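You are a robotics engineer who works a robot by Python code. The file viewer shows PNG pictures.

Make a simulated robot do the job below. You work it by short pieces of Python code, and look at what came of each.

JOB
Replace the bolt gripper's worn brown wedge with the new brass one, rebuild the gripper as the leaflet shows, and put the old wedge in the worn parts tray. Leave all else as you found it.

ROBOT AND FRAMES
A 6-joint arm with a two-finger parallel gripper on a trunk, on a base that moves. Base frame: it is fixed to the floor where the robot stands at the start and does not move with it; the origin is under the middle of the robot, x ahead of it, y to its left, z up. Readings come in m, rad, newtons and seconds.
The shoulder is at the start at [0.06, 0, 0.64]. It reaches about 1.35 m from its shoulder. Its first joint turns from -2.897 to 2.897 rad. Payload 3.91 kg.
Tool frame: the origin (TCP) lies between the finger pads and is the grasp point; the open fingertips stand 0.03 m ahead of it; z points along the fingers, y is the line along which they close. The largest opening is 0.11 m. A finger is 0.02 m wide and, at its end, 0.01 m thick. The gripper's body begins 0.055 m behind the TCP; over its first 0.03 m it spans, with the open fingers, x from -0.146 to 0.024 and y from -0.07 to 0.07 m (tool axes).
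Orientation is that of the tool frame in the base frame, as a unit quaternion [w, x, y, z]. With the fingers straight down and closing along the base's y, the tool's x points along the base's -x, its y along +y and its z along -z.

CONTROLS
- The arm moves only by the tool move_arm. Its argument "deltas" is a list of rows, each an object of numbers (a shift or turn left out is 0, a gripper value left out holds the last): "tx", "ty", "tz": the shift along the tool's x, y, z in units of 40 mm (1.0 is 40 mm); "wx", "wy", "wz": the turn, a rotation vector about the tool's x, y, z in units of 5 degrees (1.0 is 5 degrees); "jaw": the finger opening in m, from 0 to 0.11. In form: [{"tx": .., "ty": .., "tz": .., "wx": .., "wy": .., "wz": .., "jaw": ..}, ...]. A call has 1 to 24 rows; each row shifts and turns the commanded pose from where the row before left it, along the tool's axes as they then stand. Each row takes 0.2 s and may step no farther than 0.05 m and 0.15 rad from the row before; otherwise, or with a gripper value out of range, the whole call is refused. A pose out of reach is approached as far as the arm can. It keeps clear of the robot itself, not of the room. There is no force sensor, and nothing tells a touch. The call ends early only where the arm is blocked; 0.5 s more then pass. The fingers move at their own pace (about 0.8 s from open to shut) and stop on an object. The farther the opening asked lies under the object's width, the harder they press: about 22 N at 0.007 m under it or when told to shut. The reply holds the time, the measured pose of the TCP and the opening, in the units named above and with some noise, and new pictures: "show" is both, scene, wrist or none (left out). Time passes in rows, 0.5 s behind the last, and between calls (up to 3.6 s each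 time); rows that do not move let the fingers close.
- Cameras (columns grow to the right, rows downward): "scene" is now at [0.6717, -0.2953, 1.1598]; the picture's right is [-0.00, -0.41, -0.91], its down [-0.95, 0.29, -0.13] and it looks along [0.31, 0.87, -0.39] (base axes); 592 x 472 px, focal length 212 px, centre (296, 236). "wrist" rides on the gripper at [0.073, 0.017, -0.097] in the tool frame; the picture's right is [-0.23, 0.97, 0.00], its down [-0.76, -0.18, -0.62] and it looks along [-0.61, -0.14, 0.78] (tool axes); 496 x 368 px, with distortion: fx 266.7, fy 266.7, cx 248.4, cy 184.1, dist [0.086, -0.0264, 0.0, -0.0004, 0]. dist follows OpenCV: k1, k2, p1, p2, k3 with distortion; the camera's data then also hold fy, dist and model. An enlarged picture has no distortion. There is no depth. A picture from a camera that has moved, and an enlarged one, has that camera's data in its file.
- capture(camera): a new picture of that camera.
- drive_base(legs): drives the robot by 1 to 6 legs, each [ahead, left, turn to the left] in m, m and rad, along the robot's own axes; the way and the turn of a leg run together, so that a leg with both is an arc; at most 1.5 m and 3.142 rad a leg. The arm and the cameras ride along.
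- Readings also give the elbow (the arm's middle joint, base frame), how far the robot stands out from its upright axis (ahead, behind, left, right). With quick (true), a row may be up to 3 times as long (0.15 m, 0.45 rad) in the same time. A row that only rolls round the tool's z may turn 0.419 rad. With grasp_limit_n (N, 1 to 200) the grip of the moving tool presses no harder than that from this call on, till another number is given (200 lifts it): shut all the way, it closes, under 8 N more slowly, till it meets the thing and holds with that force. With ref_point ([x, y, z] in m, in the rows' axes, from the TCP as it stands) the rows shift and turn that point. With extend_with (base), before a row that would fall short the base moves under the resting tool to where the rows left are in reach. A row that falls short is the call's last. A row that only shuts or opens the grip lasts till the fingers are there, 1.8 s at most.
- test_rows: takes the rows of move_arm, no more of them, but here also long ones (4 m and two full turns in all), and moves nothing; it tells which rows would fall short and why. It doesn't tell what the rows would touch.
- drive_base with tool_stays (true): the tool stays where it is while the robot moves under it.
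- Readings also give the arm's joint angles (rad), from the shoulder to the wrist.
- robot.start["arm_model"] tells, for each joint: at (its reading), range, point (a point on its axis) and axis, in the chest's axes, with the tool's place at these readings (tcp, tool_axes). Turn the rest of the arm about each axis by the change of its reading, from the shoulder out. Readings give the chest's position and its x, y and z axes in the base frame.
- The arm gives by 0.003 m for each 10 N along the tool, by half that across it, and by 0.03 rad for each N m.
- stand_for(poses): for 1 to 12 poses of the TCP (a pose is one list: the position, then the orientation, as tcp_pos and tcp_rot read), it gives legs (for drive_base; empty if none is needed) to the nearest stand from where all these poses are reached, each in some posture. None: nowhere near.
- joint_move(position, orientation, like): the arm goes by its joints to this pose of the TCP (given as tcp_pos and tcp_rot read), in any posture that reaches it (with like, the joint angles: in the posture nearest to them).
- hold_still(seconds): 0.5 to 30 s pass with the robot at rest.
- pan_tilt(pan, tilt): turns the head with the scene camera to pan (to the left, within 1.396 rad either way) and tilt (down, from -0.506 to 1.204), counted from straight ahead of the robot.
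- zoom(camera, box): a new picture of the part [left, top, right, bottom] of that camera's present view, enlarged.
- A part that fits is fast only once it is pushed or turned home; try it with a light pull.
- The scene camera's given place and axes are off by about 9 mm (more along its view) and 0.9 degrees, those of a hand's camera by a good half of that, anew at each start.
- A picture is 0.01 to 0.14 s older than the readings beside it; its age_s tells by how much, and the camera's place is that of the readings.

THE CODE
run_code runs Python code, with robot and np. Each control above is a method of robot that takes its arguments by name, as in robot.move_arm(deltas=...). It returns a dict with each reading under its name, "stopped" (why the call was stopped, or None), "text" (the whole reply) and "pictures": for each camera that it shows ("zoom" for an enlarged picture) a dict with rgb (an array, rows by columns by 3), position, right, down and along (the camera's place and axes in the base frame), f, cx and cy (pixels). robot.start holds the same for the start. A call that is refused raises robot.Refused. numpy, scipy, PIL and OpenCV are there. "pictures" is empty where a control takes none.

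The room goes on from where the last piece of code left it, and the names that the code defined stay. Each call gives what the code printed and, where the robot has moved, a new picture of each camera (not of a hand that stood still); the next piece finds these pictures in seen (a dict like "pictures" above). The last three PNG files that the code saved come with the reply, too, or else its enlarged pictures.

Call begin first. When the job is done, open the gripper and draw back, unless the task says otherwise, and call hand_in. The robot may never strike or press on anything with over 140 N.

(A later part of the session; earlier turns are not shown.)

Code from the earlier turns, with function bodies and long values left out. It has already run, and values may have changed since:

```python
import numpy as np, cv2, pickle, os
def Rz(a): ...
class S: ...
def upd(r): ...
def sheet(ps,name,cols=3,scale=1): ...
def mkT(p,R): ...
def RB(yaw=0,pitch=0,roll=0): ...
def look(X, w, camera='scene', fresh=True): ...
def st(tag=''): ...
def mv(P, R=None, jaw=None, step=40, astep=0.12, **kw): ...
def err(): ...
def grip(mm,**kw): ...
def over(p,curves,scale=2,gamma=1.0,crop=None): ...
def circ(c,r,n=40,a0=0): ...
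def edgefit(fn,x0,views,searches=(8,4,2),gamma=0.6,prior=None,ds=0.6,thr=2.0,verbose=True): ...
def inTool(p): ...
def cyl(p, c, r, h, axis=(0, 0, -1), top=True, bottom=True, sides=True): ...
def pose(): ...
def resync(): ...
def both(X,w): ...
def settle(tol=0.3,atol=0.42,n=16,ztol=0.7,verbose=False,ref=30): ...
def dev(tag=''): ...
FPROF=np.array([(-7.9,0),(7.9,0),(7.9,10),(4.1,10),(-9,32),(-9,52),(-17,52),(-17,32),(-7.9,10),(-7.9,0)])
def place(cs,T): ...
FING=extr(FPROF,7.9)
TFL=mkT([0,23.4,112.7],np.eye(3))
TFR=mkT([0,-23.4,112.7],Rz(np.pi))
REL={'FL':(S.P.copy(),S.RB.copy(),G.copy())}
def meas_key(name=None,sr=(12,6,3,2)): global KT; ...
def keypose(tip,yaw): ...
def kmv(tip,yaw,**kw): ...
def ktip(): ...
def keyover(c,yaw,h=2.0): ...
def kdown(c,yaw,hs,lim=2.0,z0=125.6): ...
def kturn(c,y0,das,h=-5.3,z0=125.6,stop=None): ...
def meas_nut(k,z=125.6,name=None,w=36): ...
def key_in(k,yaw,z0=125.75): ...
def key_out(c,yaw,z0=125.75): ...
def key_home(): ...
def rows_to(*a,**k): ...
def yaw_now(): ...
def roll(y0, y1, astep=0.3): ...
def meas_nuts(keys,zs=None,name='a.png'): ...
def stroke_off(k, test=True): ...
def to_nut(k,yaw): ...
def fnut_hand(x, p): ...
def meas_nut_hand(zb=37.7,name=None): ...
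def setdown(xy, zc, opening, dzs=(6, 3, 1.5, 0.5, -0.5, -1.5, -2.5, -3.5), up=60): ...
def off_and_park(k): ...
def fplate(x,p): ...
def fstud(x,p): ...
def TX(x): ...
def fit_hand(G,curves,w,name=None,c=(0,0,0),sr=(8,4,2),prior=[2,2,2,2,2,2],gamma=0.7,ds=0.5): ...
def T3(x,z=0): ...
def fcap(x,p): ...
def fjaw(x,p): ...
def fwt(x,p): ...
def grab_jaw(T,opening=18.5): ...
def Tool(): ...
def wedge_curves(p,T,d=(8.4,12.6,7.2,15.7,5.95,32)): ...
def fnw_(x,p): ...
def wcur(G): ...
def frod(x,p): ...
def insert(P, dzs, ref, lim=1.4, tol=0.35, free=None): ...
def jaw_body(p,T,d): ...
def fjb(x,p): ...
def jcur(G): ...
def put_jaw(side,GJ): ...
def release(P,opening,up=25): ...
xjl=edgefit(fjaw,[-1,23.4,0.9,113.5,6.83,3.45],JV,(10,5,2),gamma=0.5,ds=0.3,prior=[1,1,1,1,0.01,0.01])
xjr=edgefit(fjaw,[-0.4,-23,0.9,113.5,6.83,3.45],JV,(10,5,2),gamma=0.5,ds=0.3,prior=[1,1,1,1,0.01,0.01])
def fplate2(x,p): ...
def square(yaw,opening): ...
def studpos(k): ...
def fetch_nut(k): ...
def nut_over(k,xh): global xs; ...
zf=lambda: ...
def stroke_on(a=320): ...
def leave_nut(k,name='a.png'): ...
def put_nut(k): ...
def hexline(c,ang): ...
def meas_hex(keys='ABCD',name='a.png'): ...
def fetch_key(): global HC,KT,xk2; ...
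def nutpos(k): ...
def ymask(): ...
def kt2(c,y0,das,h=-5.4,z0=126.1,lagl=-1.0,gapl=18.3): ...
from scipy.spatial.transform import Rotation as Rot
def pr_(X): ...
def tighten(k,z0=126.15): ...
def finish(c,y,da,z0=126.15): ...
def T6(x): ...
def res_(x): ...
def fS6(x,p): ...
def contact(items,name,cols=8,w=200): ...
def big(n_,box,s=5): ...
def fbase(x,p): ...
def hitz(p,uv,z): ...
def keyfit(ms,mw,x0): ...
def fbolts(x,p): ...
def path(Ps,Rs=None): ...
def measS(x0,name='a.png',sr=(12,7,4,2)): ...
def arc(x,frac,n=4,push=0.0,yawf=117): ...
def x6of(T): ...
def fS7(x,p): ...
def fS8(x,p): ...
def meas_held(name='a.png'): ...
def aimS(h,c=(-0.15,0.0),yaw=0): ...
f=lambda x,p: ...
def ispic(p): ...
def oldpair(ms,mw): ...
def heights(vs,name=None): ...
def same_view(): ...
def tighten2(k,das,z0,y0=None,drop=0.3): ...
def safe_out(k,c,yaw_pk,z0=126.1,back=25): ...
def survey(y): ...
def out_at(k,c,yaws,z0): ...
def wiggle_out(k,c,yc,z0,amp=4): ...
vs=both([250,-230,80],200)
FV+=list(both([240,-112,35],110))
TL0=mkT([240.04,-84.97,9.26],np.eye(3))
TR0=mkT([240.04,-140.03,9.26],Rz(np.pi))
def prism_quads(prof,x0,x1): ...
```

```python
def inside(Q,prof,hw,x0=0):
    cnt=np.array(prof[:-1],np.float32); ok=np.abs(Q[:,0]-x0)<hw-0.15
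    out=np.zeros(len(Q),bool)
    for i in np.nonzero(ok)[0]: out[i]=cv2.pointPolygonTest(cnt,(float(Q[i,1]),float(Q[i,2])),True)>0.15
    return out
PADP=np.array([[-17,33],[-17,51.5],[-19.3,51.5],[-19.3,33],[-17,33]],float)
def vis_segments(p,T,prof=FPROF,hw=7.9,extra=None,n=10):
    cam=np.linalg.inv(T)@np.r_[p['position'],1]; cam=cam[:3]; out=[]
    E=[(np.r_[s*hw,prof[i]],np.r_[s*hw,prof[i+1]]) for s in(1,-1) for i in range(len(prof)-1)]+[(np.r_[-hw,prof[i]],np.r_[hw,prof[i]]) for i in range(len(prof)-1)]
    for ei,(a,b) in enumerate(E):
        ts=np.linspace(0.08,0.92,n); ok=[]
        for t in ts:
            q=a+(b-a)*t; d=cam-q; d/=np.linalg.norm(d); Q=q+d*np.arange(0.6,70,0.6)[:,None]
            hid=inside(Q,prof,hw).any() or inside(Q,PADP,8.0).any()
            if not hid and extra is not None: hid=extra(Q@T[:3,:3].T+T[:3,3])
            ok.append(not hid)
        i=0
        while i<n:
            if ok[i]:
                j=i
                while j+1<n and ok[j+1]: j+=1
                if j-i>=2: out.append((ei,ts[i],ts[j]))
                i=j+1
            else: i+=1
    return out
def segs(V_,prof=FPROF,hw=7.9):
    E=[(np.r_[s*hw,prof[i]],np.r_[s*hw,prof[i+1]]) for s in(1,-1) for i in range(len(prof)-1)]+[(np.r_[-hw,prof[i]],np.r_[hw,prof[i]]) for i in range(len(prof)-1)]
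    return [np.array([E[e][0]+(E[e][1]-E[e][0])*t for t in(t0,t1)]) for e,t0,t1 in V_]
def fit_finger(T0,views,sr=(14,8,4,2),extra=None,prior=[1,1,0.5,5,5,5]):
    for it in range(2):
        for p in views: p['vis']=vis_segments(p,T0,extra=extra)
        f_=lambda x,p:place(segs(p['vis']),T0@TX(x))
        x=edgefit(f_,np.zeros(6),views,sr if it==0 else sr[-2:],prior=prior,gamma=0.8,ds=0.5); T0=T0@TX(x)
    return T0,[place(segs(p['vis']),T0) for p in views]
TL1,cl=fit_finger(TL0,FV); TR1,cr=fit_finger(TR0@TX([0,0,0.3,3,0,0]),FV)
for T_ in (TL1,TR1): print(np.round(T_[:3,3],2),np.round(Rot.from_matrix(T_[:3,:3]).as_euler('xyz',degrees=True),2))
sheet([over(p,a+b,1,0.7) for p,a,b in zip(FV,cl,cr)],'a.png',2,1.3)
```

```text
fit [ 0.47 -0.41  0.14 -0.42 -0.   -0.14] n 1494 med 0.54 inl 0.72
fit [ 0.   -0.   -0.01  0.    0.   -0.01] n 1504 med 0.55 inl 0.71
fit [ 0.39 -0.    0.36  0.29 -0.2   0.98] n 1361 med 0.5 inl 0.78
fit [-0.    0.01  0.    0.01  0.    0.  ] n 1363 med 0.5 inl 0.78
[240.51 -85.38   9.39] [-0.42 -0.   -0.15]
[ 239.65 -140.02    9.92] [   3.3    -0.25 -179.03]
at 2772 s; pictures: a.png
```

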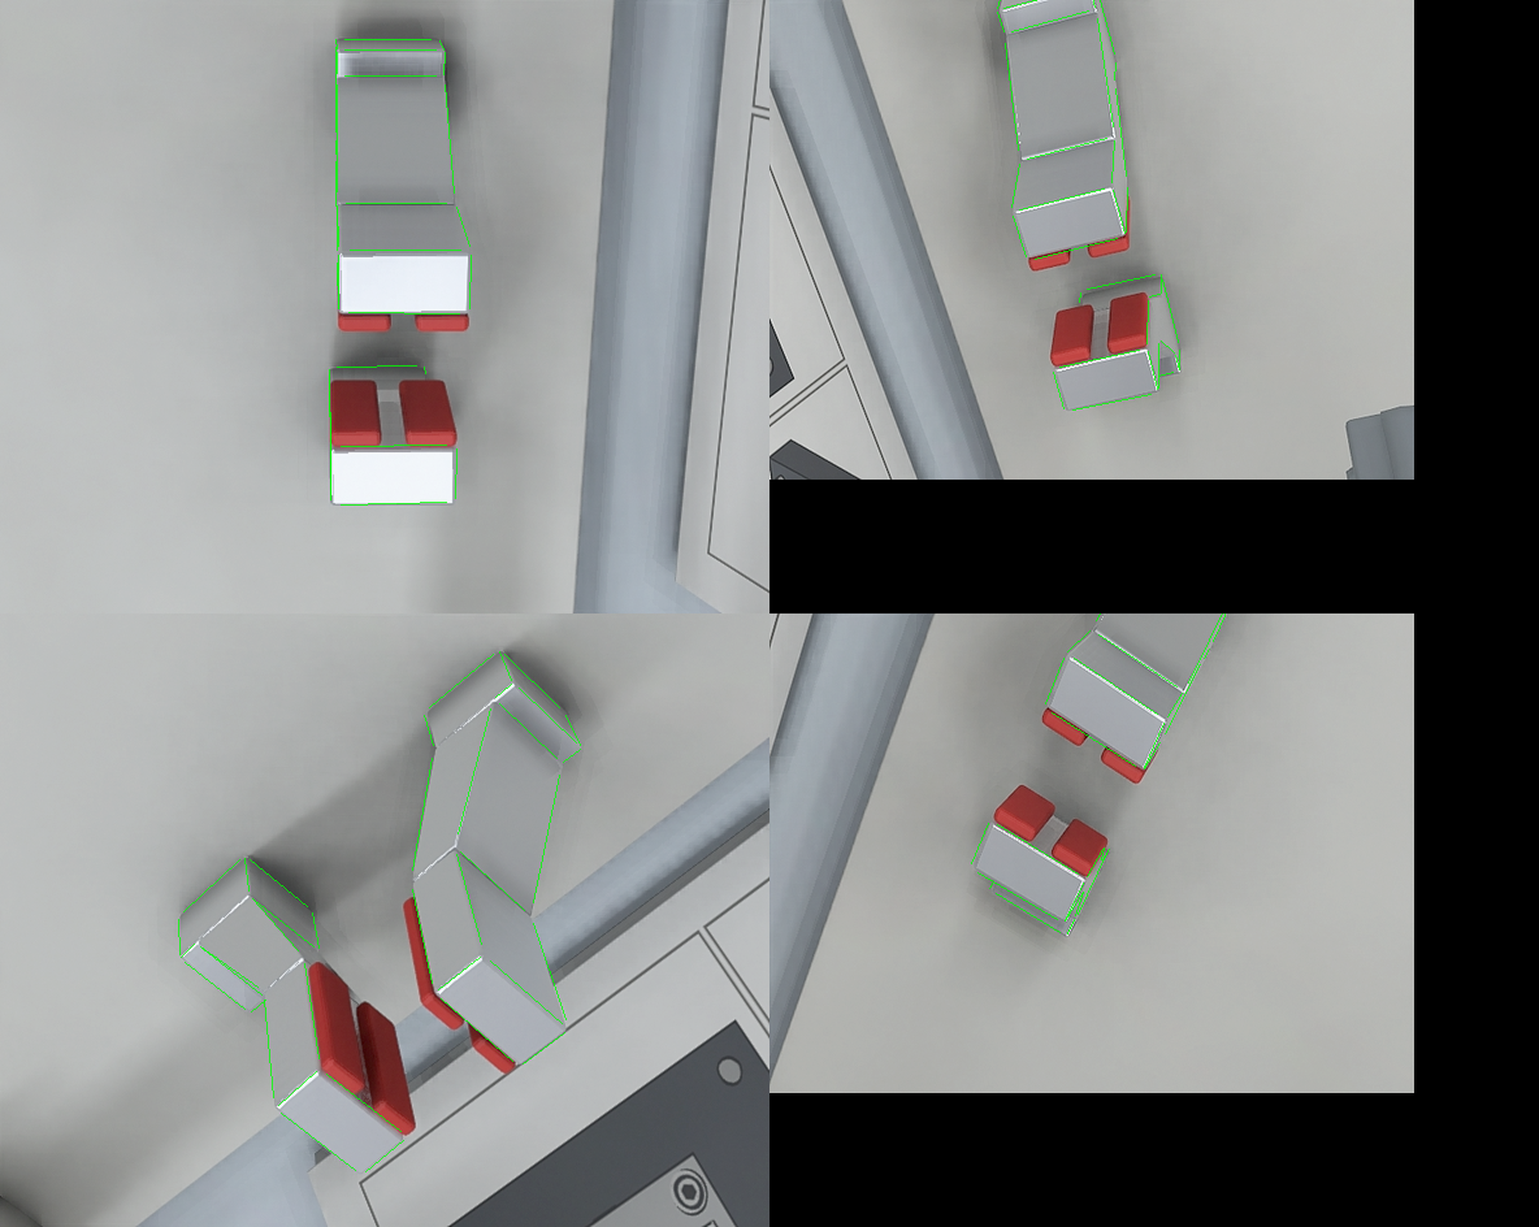

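```python
def pads_hide(Q):  # Q in the tool frame
    g=S.gap*500
    return bool(((np.abs(Q[:,0])<10.5)&(np.abs(Q[:,1])>g-0.2)&(np.abs(Q[:,1])<g+14)&(Q[:,2]<30)).any())
def peg_curves(p,G_):
    c=(G_@[0,0,0,1])[:3]; return cyl(p,c,3.0,7.5,axis=-G_[:3,2],top=False,bottom=False)
def finger_in_hand(G0,name='a.png'):
    pose(); T=Tool()@G0
    vs=[inTool(p) for p in (look((T@[0,-2,8,1])[:3],60),look((T@[0,-6,25,1])[:3],70,'wrist',fresh=False))]
    G1,cv_=fit_finger(G0,vs,sr=(12,6,3,2),extra=pads_hide,prior=[1,1,1,2,2,2])
    if name: sheet([over(p,a+place([circ([0,0,-8.5],2.2),circ([0,0,-7.2],3)],G1),1,0.7) for p,a in zip(vs,cv_)],name,2,1.3)
    print('moved in hand',np.round((G1-G0)[:3,3],2),np.round(np.degrees(Rot.from_matrix(G1[:3,:3]@G0[:3,:3].T).as_rotvec()),2)); return G1
def take_finger(T0,flip):
    Pg=(T0@[0,-9.4,49.3,1])[:3]; Rg=T0[:3,:3]@RB(90-flip); up=T0[:3,2]
    mv([Pg[0]-10,Pg[1],170],90,jaw=32); mv(Pg+up*50,Rg); settle(0.5); mv(Pg,step=12); settle(0.3,ref=10)
    grip(0); upd(robot.hold_still(seconds=0.5)); dev('closed'); G0=np.linalg.inv(Tool())@T0
    for dz in (2,5,9,14,25,45): mv(Pg+up*dz)
    upd(robot.hold_still(seconds=0.5)); return finger_in_hand(G0)
GL=take_finger(TL1,0); st()
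```

```text
closed P [240.23 -95.26  58.8 ] cmd-act [ 0.26  0.83 -0.04] [-0.36  0.06  0.26] gap 15.7
fit [-0.21 -0.01  0.45  1.25 -0.2  -0.37] n 288 med 0.37 inl 0.82
fit [ 0.01  0.01 -0.    0.01 -0.02  0.06] n 284 med 0.32 inl 0.81
moved in hand [-0.    0.19 -0.44] [ 0.22 -1.26  0.31]
 t 2789.2 P [241.95 -95.09 103.48] ypr [ 8.96e+01  1.20e-01 -5.00e-02] gap 15.7 q7 -1.845
at 2789 s; pictures: scene, wrist, a.png
```

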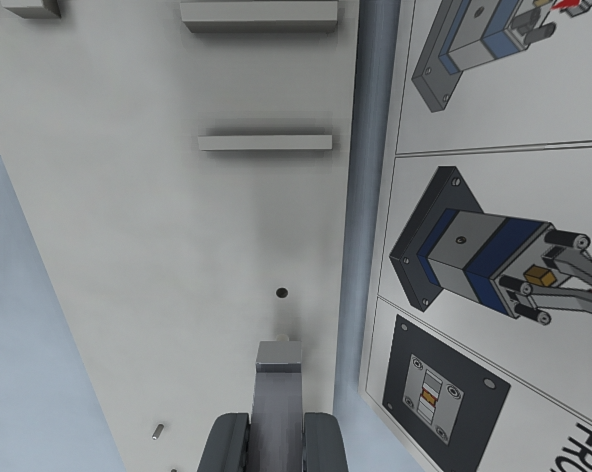

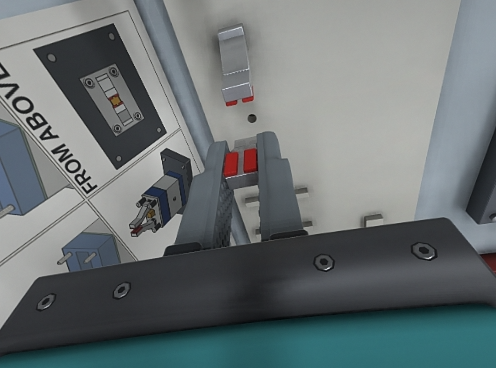

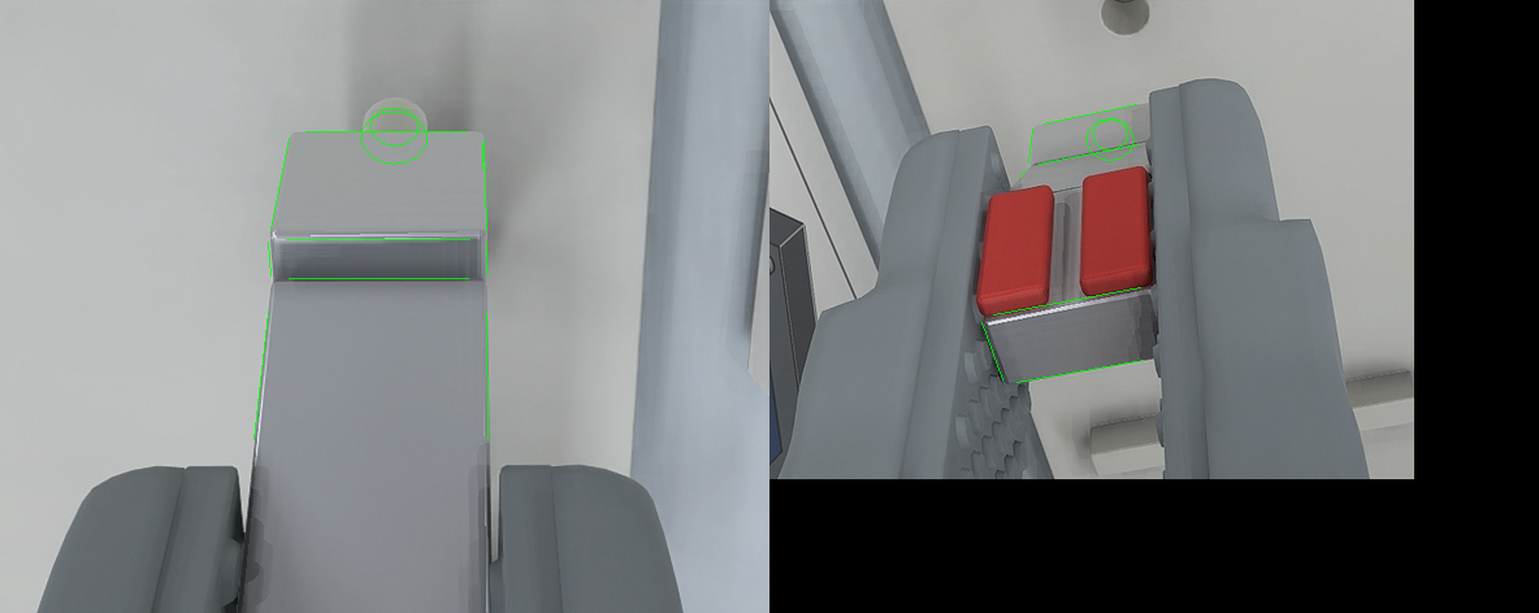

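```python
def blend(G1,G0,f=0.5):
    Rr=Rot.from_rotvec(Rot.from_matrix(G1[:3,:3]@G0[:3,:3].T).as_rotvec()*f).as_matrix()@G0[:3,:3]; return mkT(G1[:3,3],Rr)
GL=blend(GL,REL['FL'][2])
mv([235,-95,200],90); mv([120,-40,230],90); mv([0,0,225],90); resync(); mv([0,-8,200],90); settle(0.6,atol=0.5); upd(robot.hold_still(seconds=0.5))
def meas_jaw(x0,name='b.png'):
    vs=list(both([x0[0],x0[1],x0[3]],36))
    x=edgefit(fjaw,x0,vs,(25,12,6,3,2),ds=0.3,gamma=0.45,prior=[3,3,3,1,0.1,0.1],thr=1.2)
    if name: sheet([over(p,fjaw(x,p),1,0.45) for p in vs],name,2,1.3)
    return x
xjl=meas_jaw(np.array([0.3,23.8,-1.4,113.0,6.82,3.43])); st()
```

```text
fit [ 4.8000e-01  2.3940e+01 -6.0000e-02  1.1409e+02  6.8200e+00  3.4600e+00] n 276 med 0.64 inl 0.62
 t 2795.9 P [ 1.7000e-01 -8.1100e+00  1.9966e+02] ypr [ 9.011e+01 -4.100e-01  9.000e-02] gap 15.7 q7 -1.833
at 2796 s; pictures: scene, wrist, b.png
```

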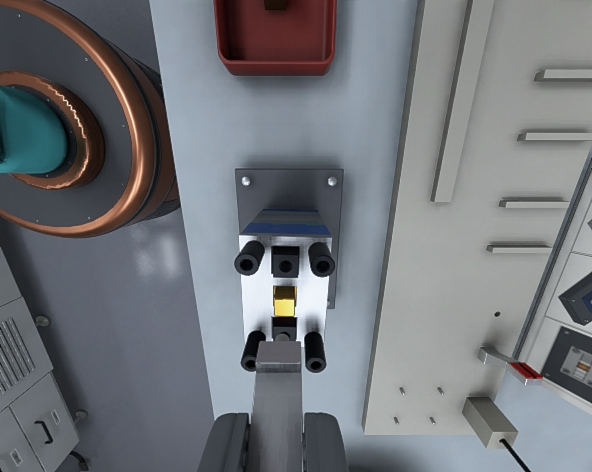

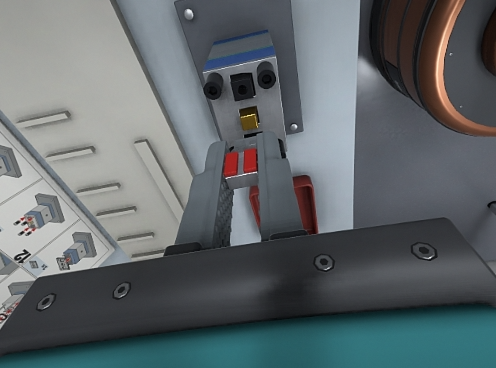

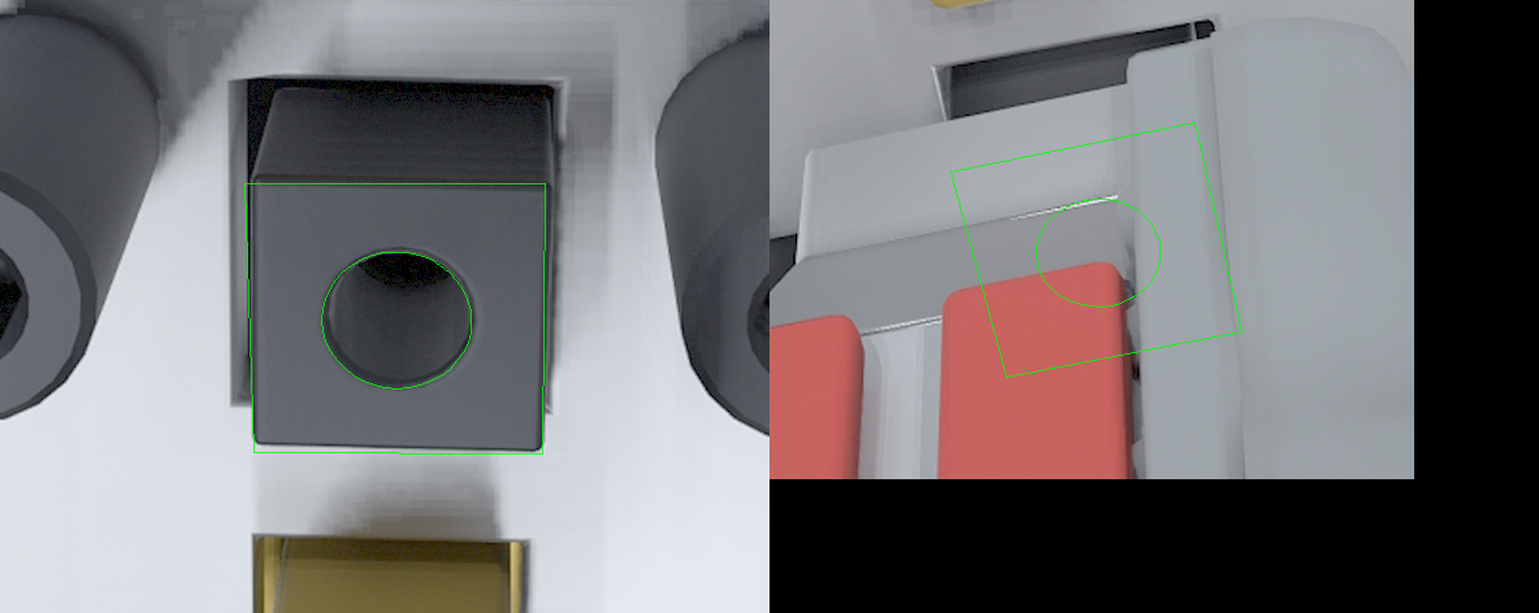

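```python
mv([0,-35,200],90); settle(0.8,atol=0.5); upd(robot.hold_still(seconds=0.5))
JL=[look([0,23.8,113.4],36)]; JR=[look([0,-23,113.4],36,fresh=False)]
mv([0,50,200],90); settle(0.8,atol=0.5); upd(robot.hold_still(seconds=0.5)); pose()
JL.append(look([0,23.8,113.4],36,'wrist',fresh=False)); JR.append(look([0,-23,113.4],36,'wrist',fresh=False))
kw=dict(ds=0.3,gamma=0.45,prior=[3,3,3,1,0.1,0.1],thr=1.2)
xjl=edgefit(fjaw,[0.5,24.1,-1.4,113.4,6.82,3.43],JL,(20,12,6,3,2),**kw); xjr=edgefit(fjaw,[-0.5,-23,-1.4,113.4,6.82,3.43],JR,(25,12,6,3,2),**kw)
sheet([over(p,fjaw(xjl,p),1,0.45) for p in JL]+[over(p,fjaw(xjr,p),1,0.45) for p in JR],'b.png',2,1.1)
```

```text
fit [  0.55  23.6   -1.53 113.26   6.92   3.3 ] n 491 med 0.34 inl 0.8
fit [ -0.68 -21.81  -1.52 114.06   6.62   3.49] n 298 med 0.25 inl 0.86
at 2800 s; pictures: scene, wrist, b.png
```

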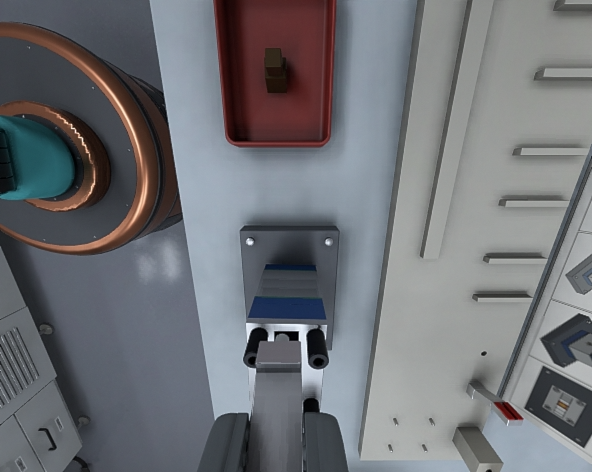

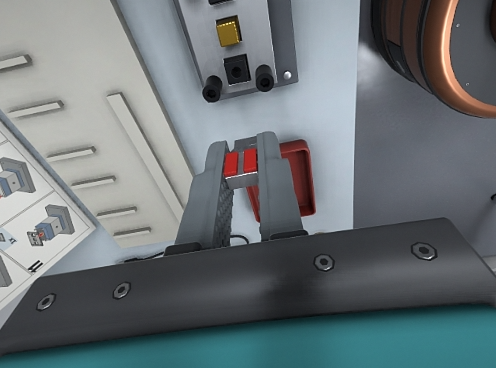

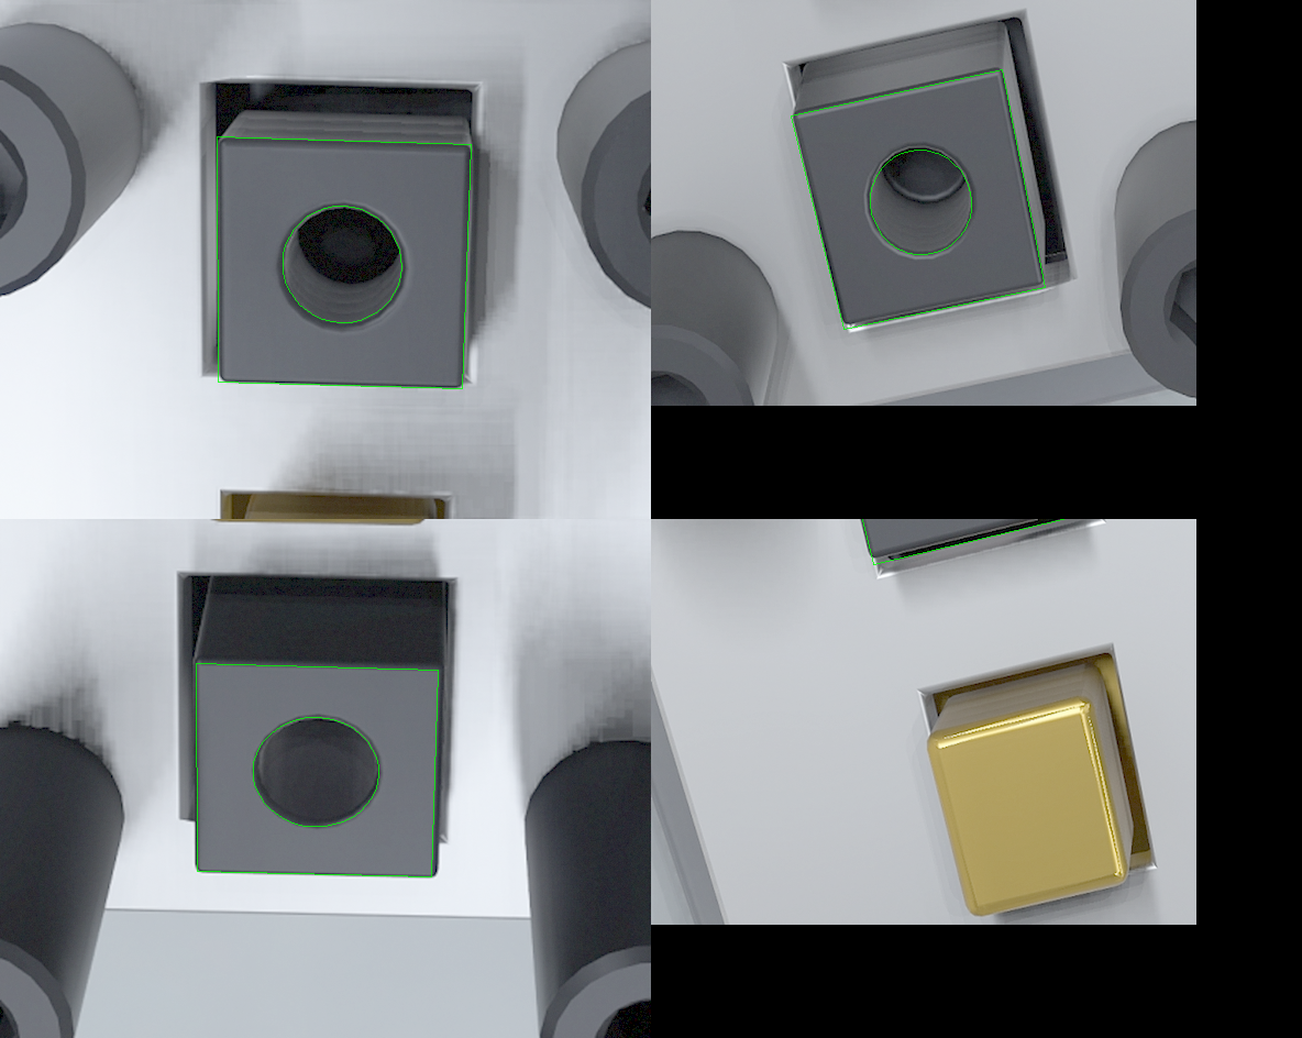

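```python
def aimF(xj,flip,G_):
    Tt_=mkT([xj[0],xj[1],xj[3]],Rz(np.radians(xj[2]+flip)))@np.linalg.inv(G_); return Tt_[:3,3],Tt_[:3,:3]
P,R=aimF(xjl,0,GL); print(P)
mv(P+[0,0,35],R); mv(P+[0,0,10.5],step=8); settle(0.22,atol=0.45,ref=58,n=24,ztol=0.6); pose()
vs=both([xjl[0],xjl[1],116],34); T=Tool()@GL
sheet([over(p,fjaw(xjl,p)+place([circ([0,0,-8.5],3)],T),1,0.5) for p in vs],'b.png',2,1.3)
d=insert(P,[9,8,7,6,4.5,3,1.5,0.5,-0.5,-1.5],58,lim=1.8); print('foot above jaw',d); st()
```

```text
[  0.44513855  13.99749569 162.27206248]
dz 9 act 8.88 e [0.07 0.43 0.12] [-0.28 -0.   -0.1 ]
dz 8 act 7.6 e [ 0.07 -0.37  0.4 ] [-0.27  0.   -0.1 ]
dz 7 act 7.28 e [ 0.12 -0.21 -0.28] [-0.28 -0.   -0.1 ]
dz 6 act 5.78 e [0.1  0.11 0.22] [-0.29 -0.01 -0.1 ]
dz 4.5 act 4.47 e [ 0.24 -0.55  0.03] [-0.29 -0.01 -0.11]
dz 3 act 3.07 e [ 0.19 -0.33 -0.07] [-0.29 -0.   -0.1 ]
dz 1.5 act 1.9 e [ 0.33  0.59 -0.4 ] [-0.34 -0.01 -0.11]
dz 0.5 act -0.02 e [-0.12  0.49  0.52] [-0.36 -0.05 -0.09]
dz -0.5 act -0.1 e [-0.04  0.47 -0.4 ] [-0.34  0.03 -0.09]
dz -1.5 act -0.1 e [-0.04  0.46 -1.4 ] [-0.19  0.08 -0.08]
foot above jaw -0.09719728802397753
 t 2813.3 P [  0.4   13.34 162.17] ypr [8.858e+01 1.900e-01 6.000e-02] gap 15.7 q7 -1.768
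at 2813 s; pictures: scene, wrist, b.png
```

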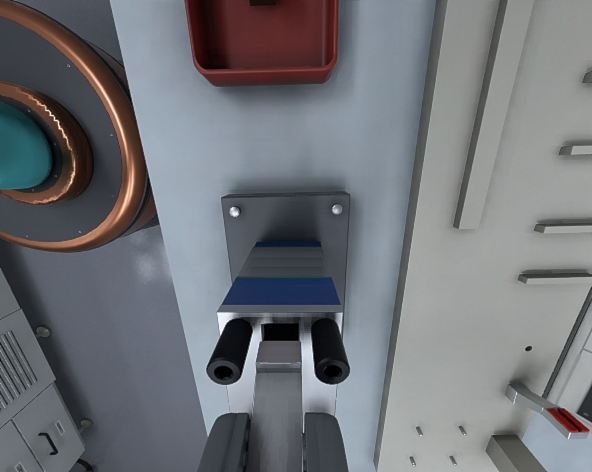

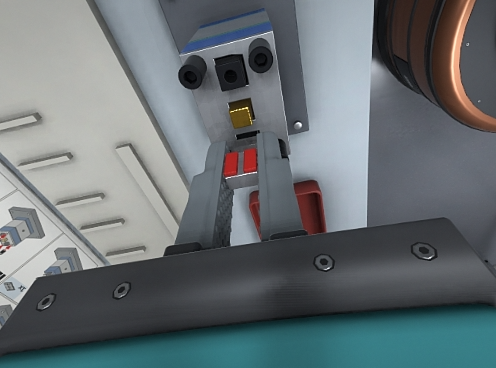

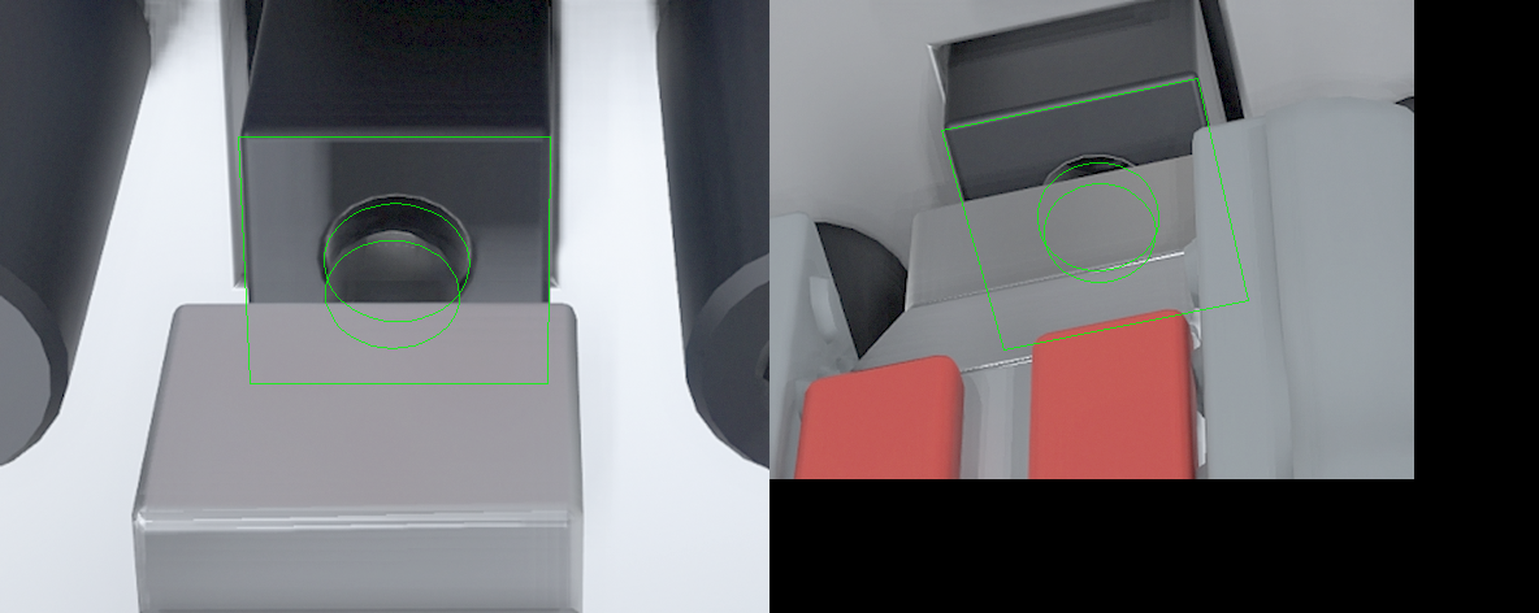

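```python
def press_pull(P):
    for dz in (-2.5,-3.5,-1.5,0,0.8,1.6,2.2,0):
        mv(P+[0,0,dz]); upd(robot.move_arm(deltas=[{}])); e,a=err(); print('dz',dz,'act',round(S.P[2]-P[2],2),np.round(e,2),np.round(np.degrees(a),2))
press_pull(P); G2=finger_in_hand(GL)
```

```text
dz -2.5 act -0.03 [ 0.08  0.46 -2.47] [-0.14  0.11 -0.07]
dz -3.5 act -0.05 [ 0.17  0.43 -3.45] [-0.15  0.14 -0.07]
dz -1.5 act -0.07 [-0.29  0.7  -1.43] [-0.32 -0.15 -0.11]
dz 0 act -0.03 [-0.46  0.72  0.03] [-0.37 -0.26 -0.12]
dz 0.8 act -0.02 [-0.64  0.55  0.82] [-0.22 -0.34 -0.08]
dz 1.6 act 0.27 [-0.39  0.64  1.33] [-0.29 -0.15 -0.09]
dz 2.2 act 0.34 [-0.22  0.36  1.86] [-0.09 -0.04 -0.09]
dz 0 act 0.08 [-0.15  0.35 -0.08] [-0.28  0.01 -0.11]
fit [-0.08 -0.   -0.01  0.49  0.08  0.01] n 282 med 0.29 inl 0.81
fit [ 0.01 -0.    0.01  0.01 -0.02  0.06] n 282 med 0.39 inl 0.8
moved in hand [0.01 0.07 0.  ] [-0.05 -0.5  -0.06]
at 2819 s; pictures: scene, wrist, a.png
```

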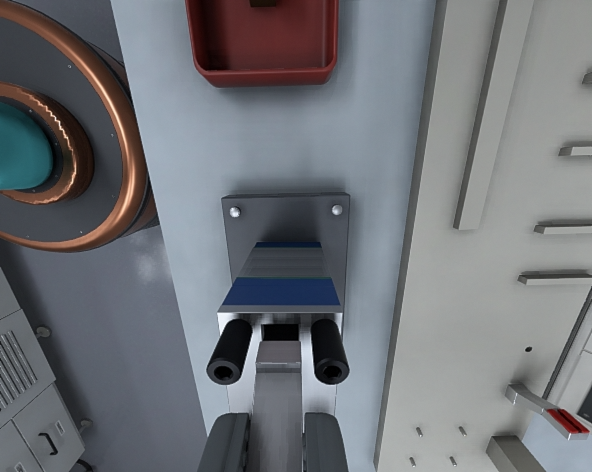

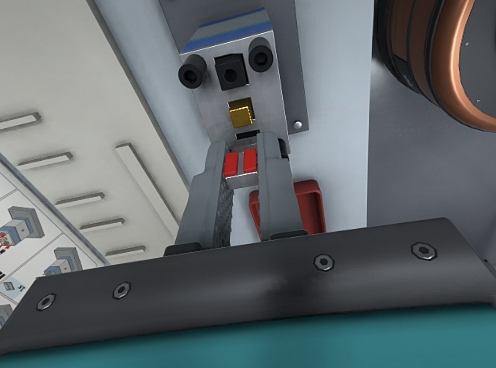

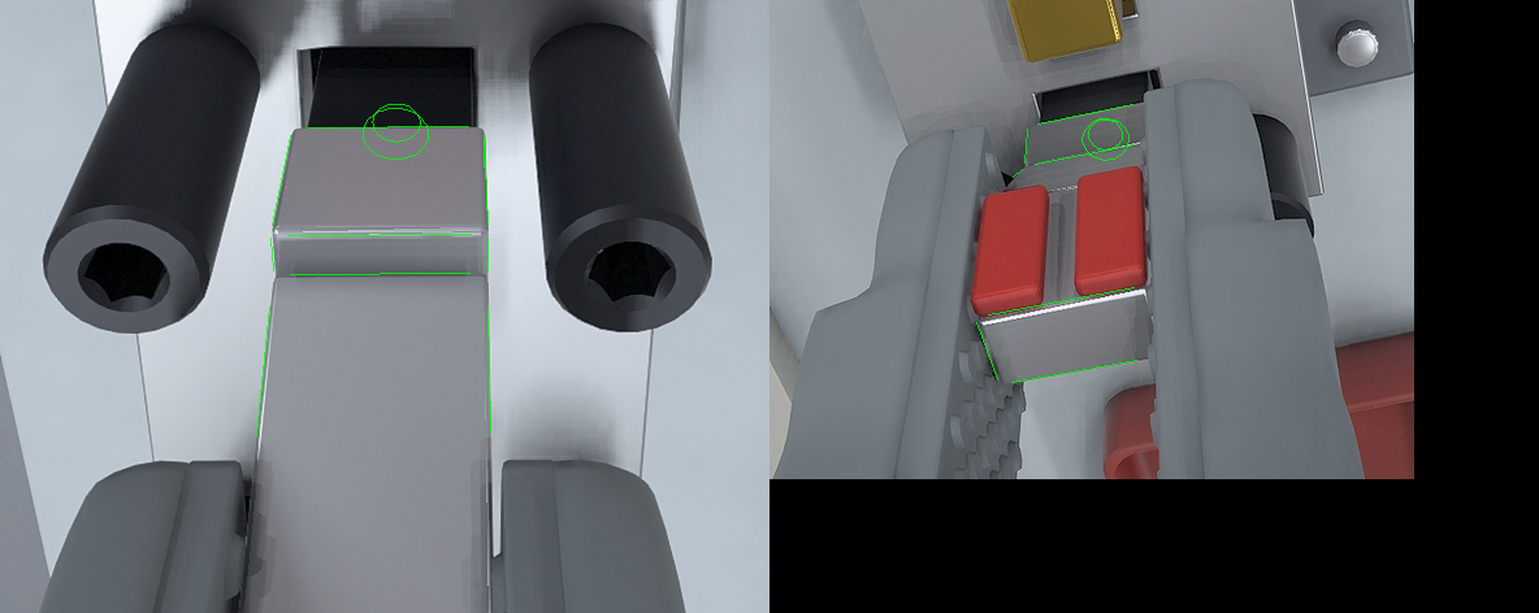

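```python
mv(P+[0,0,-2.5]); upd(robot.move_arm(deltas=[{}]))
release(P,30,up=45); mv([0,0,235],90); resync()
mv([120,-70,235],90); mv([225,-125,190],90); settle(1.0,atol=0.6); upd(robot.hold_still(seconds=0.5)); FV=list(both([240,-130,35],90))
mv([190,-115,170],125); upd(robot.hold_still(seconds=0.5)); FV+=list(both([240,-130,35],90))
TR1,cr=fit_finger(TR1,FV); print(np.round(TR1[:3,3],2),np.round(Rot.from_matrix(TR1[:3,:3]).as_euler('xyz',degrees=True),2))
sheet([over(p,b,1,0.7) for p,b in zip(FV,cr)],'b.png',2,1.0); st()
```

```text
fit [-0.05 -0.18  0.04 -0.32  0.   -0.03] n 1614 med 0.74 inl 0.63
fit [ 0.01  0.    0.01  0.   -0.02  0.02] n 1614 med 0.74 inl 0.62
[ 239.69 -139.83    9.96] [   2.98   -0.26 -179.04]
 t 2832.5 P [ 189.1  -115.63  171.01] ypr [125.    -0.    -0.13] gap 30.7 q7 -2.505
at 2833 s; pictures: scene, wrist, b.png
```

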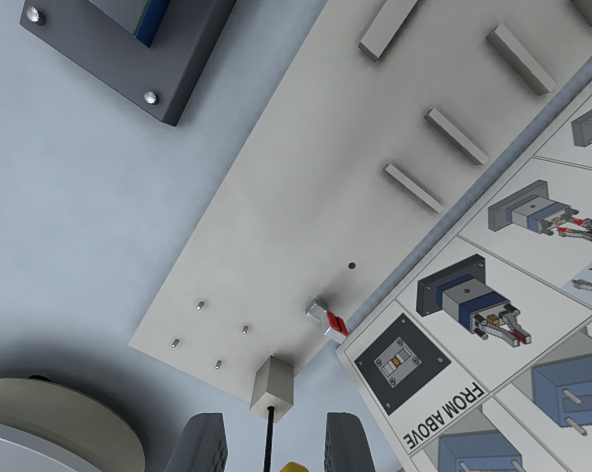

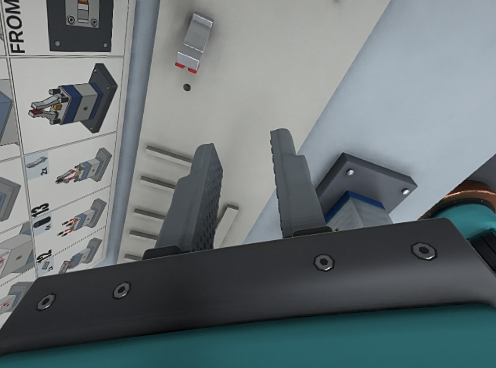

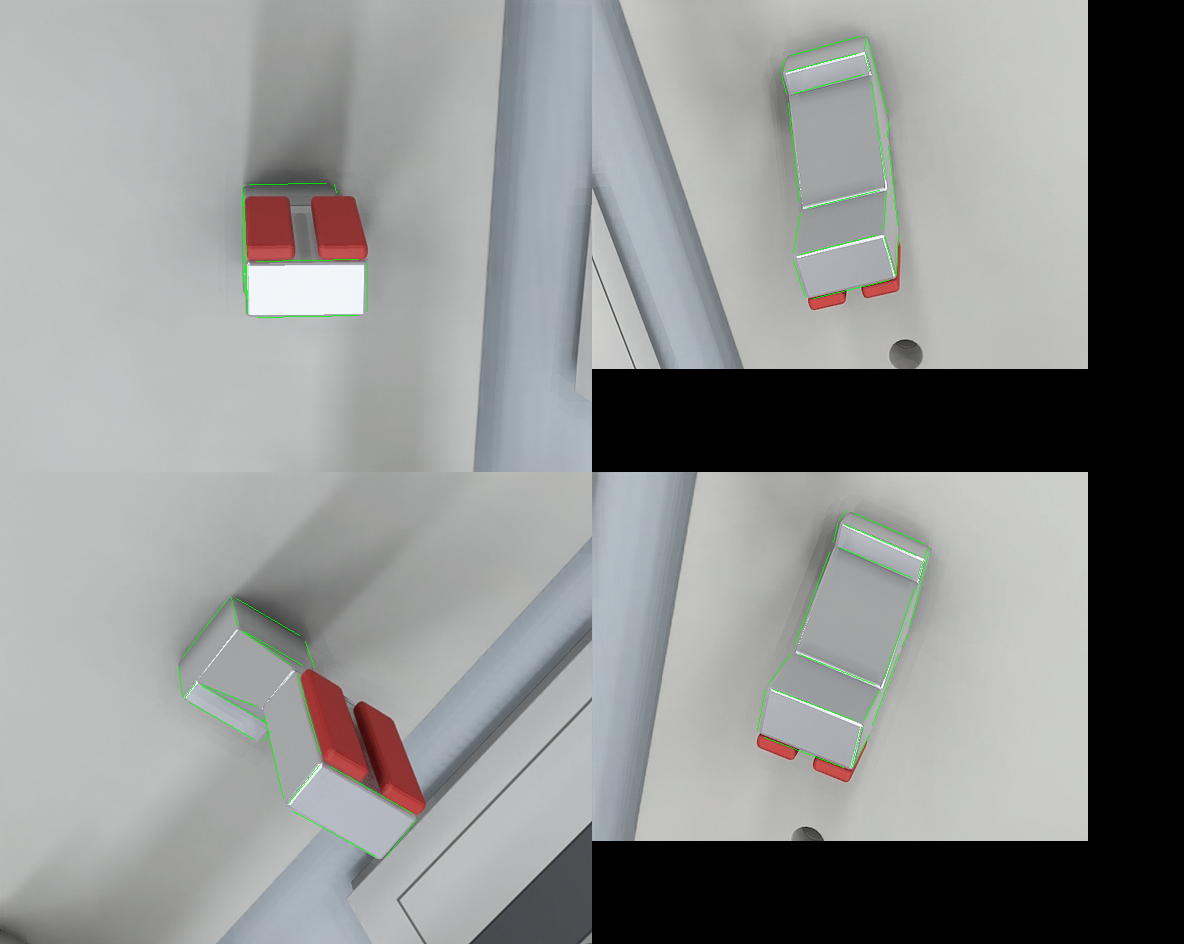

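```python
GR0=None
def take_finger(T0,flip):
    global GR0
    Pg=(T0@[0,-9.4,49.3,1])[:3]; Rg=T0[:3,:3]@RB(90-flip); up=T0[:3,2]
    mv([Pg[0]-10,Pg[1],175],90,jaw=32); mv(Pg+up*50,Rg); settle(0.5); mv(Pg,step=12); settle(0.3,ref=10)
    grip(0); upd(robot.hold_still(seconds=0.5)); dev('closed'); GR0=np.linalg.inv(Tool())@T0
    for dz in (2,5,9,14,25,45): mv(Pg+up*dz)
    upd(robot.hold_still(seconds=0.5)); return finger_in_hand(GR0)
GR=take_finger(TR1,180); st()
```

```text
closed P [ 239.74 -127.37   59.38] cmd-act [-0.03 -0.52 -0.68] [-0.25  0.1   0.01] gap 15.6
fit [ 0.11 -0.22  0.58  0.2   0.27 -0.88] n 354 med 0.29 inl 0.79
fit [-0.04 -0.   -0.01 -0.05  0.32  0.02] n 418 med 0.46 inl 0.78
moved in hand [-0.23  0.08 -0.58] [0.6  0.16 0.85]
 t 2849.3 P [ 239.67 -126.01  104.19] ypr [90.96  2.73  0.16] gap 15.6 q7 -1.89
at 2849 s; pictures: scene, wrist, a.png
```

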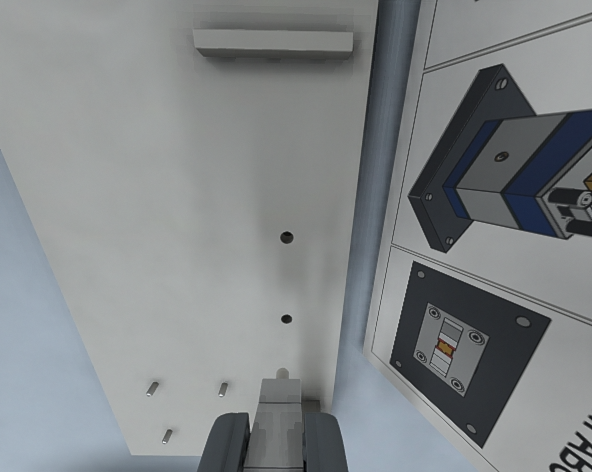

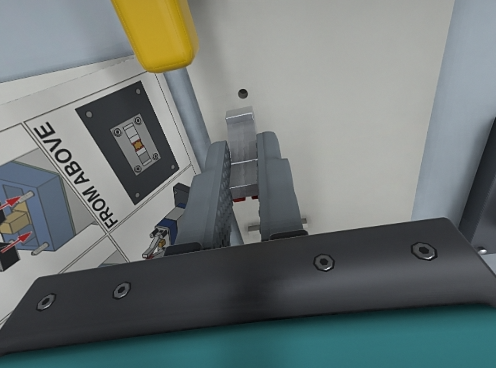

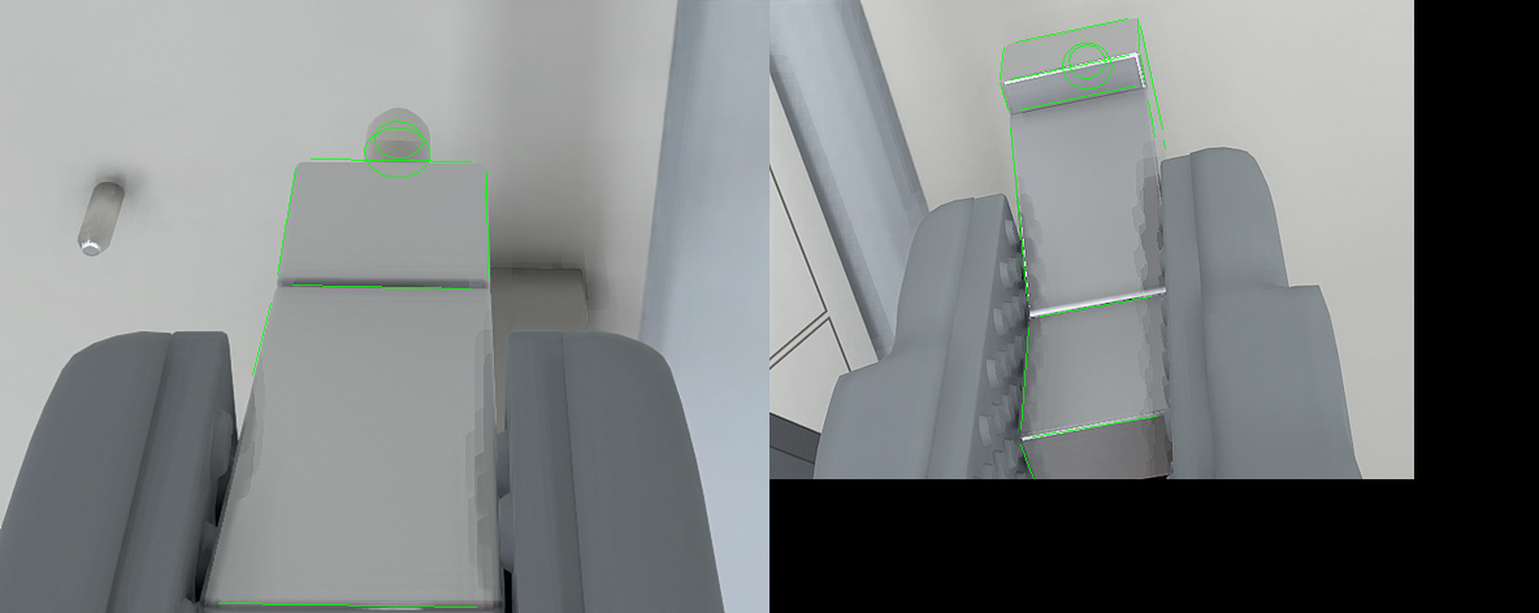

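```python
GR=blend(GR,GR0,0.3)
mv([235,-120,205],90); mv([120,-70,235],90); mv([0,20,235],90); resync(); mv([0,20,235],90); settle(0.8,atol=0.5); upd(robot.hold_still(seconds=0.5)); pose()
JR=[look([-0.6,-22.3,113.3],36,'wrist',fresh=False)]
mv([0,-62,235],90); mv([0,-62,200],90); settle(0.8,atol=0.5); upd(robot.hold_still(seconds=0.5))
JR.append(look([-0.6,-22.3,113.3],36))
xjr=edgefit(fjaw,[-0.6,-22.3,-1.5,113.3,6.9,3.35],JR,(20,12,6,3,2),**kw)
sheet([over(p,fjaw(xjr,p),1,0.45) for p in JR],'b.png',2,1.2); st()
```

```text
fit [ -0.53 -22.63  -1.42 113.07   6.81   3.37] n 510 med 0.29 inl 0.89
 t 2858.4 P [  0.38 -62.07 200.31] ypr [ 8.992e+01  2.200e-01 -3.000e-02] gap 15.6 q7 -1.904
at 2858 s; pictures: scene, wrist, b.png
```

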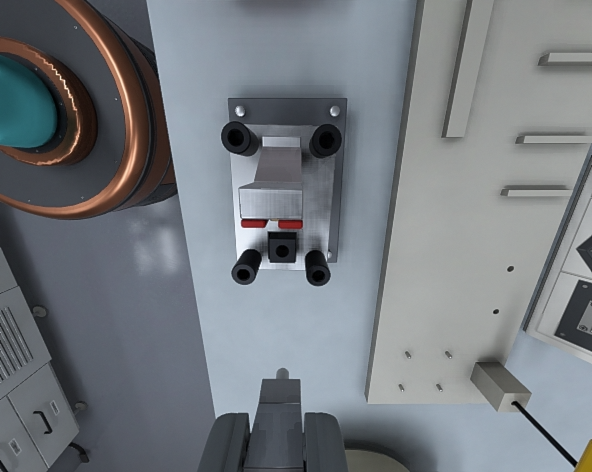

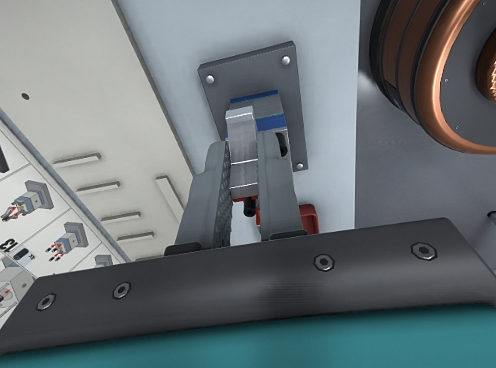

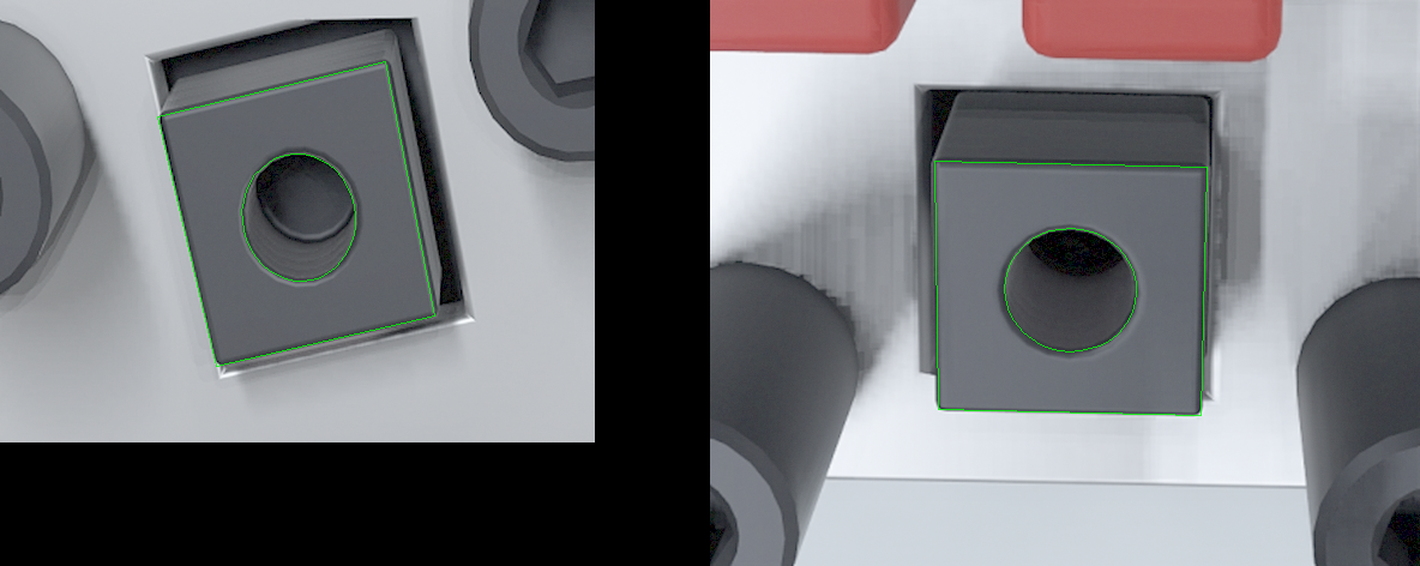

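```python
P,R=aimF(xjr,180,GR); print(P)
mv(P+[0,-3,38],R,step=20); mv(P+[0,0,25],step=8); mv(P+[0,0,11],step=8); settle(0.22,atol=0.45,ref=58,n=24,ztol=0.6); pose()
vs=both([xjr[0],xjr[1],116],34); T=Tool()@GR
sheet([over(p,fjaw(xjr,p)+place([circ([0,0,-8.5],3)],T),1,0.5) for p in vs],'b.png',2,1.3)
d=insert(P,[9.5,8.5,7.5,6,4.5,3,1.5,0.5,-0.5,-1.5],58,lim=1.8); print('foot above jaw',d); st()
```

```text
[-6.90903863e-02 -1.30206173e+01  1.62511436e+02]
dz 9.5 act 9.72 e [-0.08  0.13 -0.22] [ 0.09 -0.03 -0.2 ]
dz 8.5 act 9.21 e [-0.65  0.07 -0.71] [ 0.09 -0.07 -0.19]
dz 7.5 act 7.87 e [ 0.21 -0.52 -0.37] [ 0.13 -0.01 -0.21]
dz 6 act 6.02 e [ 0.17 -0.04 -0.02] [ 0.09 -0.03 -0.21]
dz 4.5 act 3.73 e [0.25 0.26 0.77] [ 0.1  -0.03 -0.21]
dz 3 act 2.46 e [ 0.27 -0.43  0.54] [ 0.12 -0.03 -0.21]
dz 1.5 act 1.21 e [-0.18  0.05  0.29] [ 0.09 -0.05 -0.21]
dz 0.5 act 0.01 e [-0.06  0.22  0.49] [ 0.09 -0.03 -0.21]
dz -0.5 act 0.02 e [-0.06  0.23 -0.52] [ 0.09 -0.03 -0.21]
dz -1.5 act 0.11 e [ 0.1  -0.11 -1.61] [ 0.23 -0.08 -0.19]
foot above jaw 0.10628921629623278
 t 2874.5 P [-9.0000e-02 -1.2680e+01  1.6262e+02] ypr [ 8.902e+01 -7.000e-02  1.500e-01] gap 15.6 q7 -1.817
at 2875 s; pictures: scene, wrist, b.png
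```

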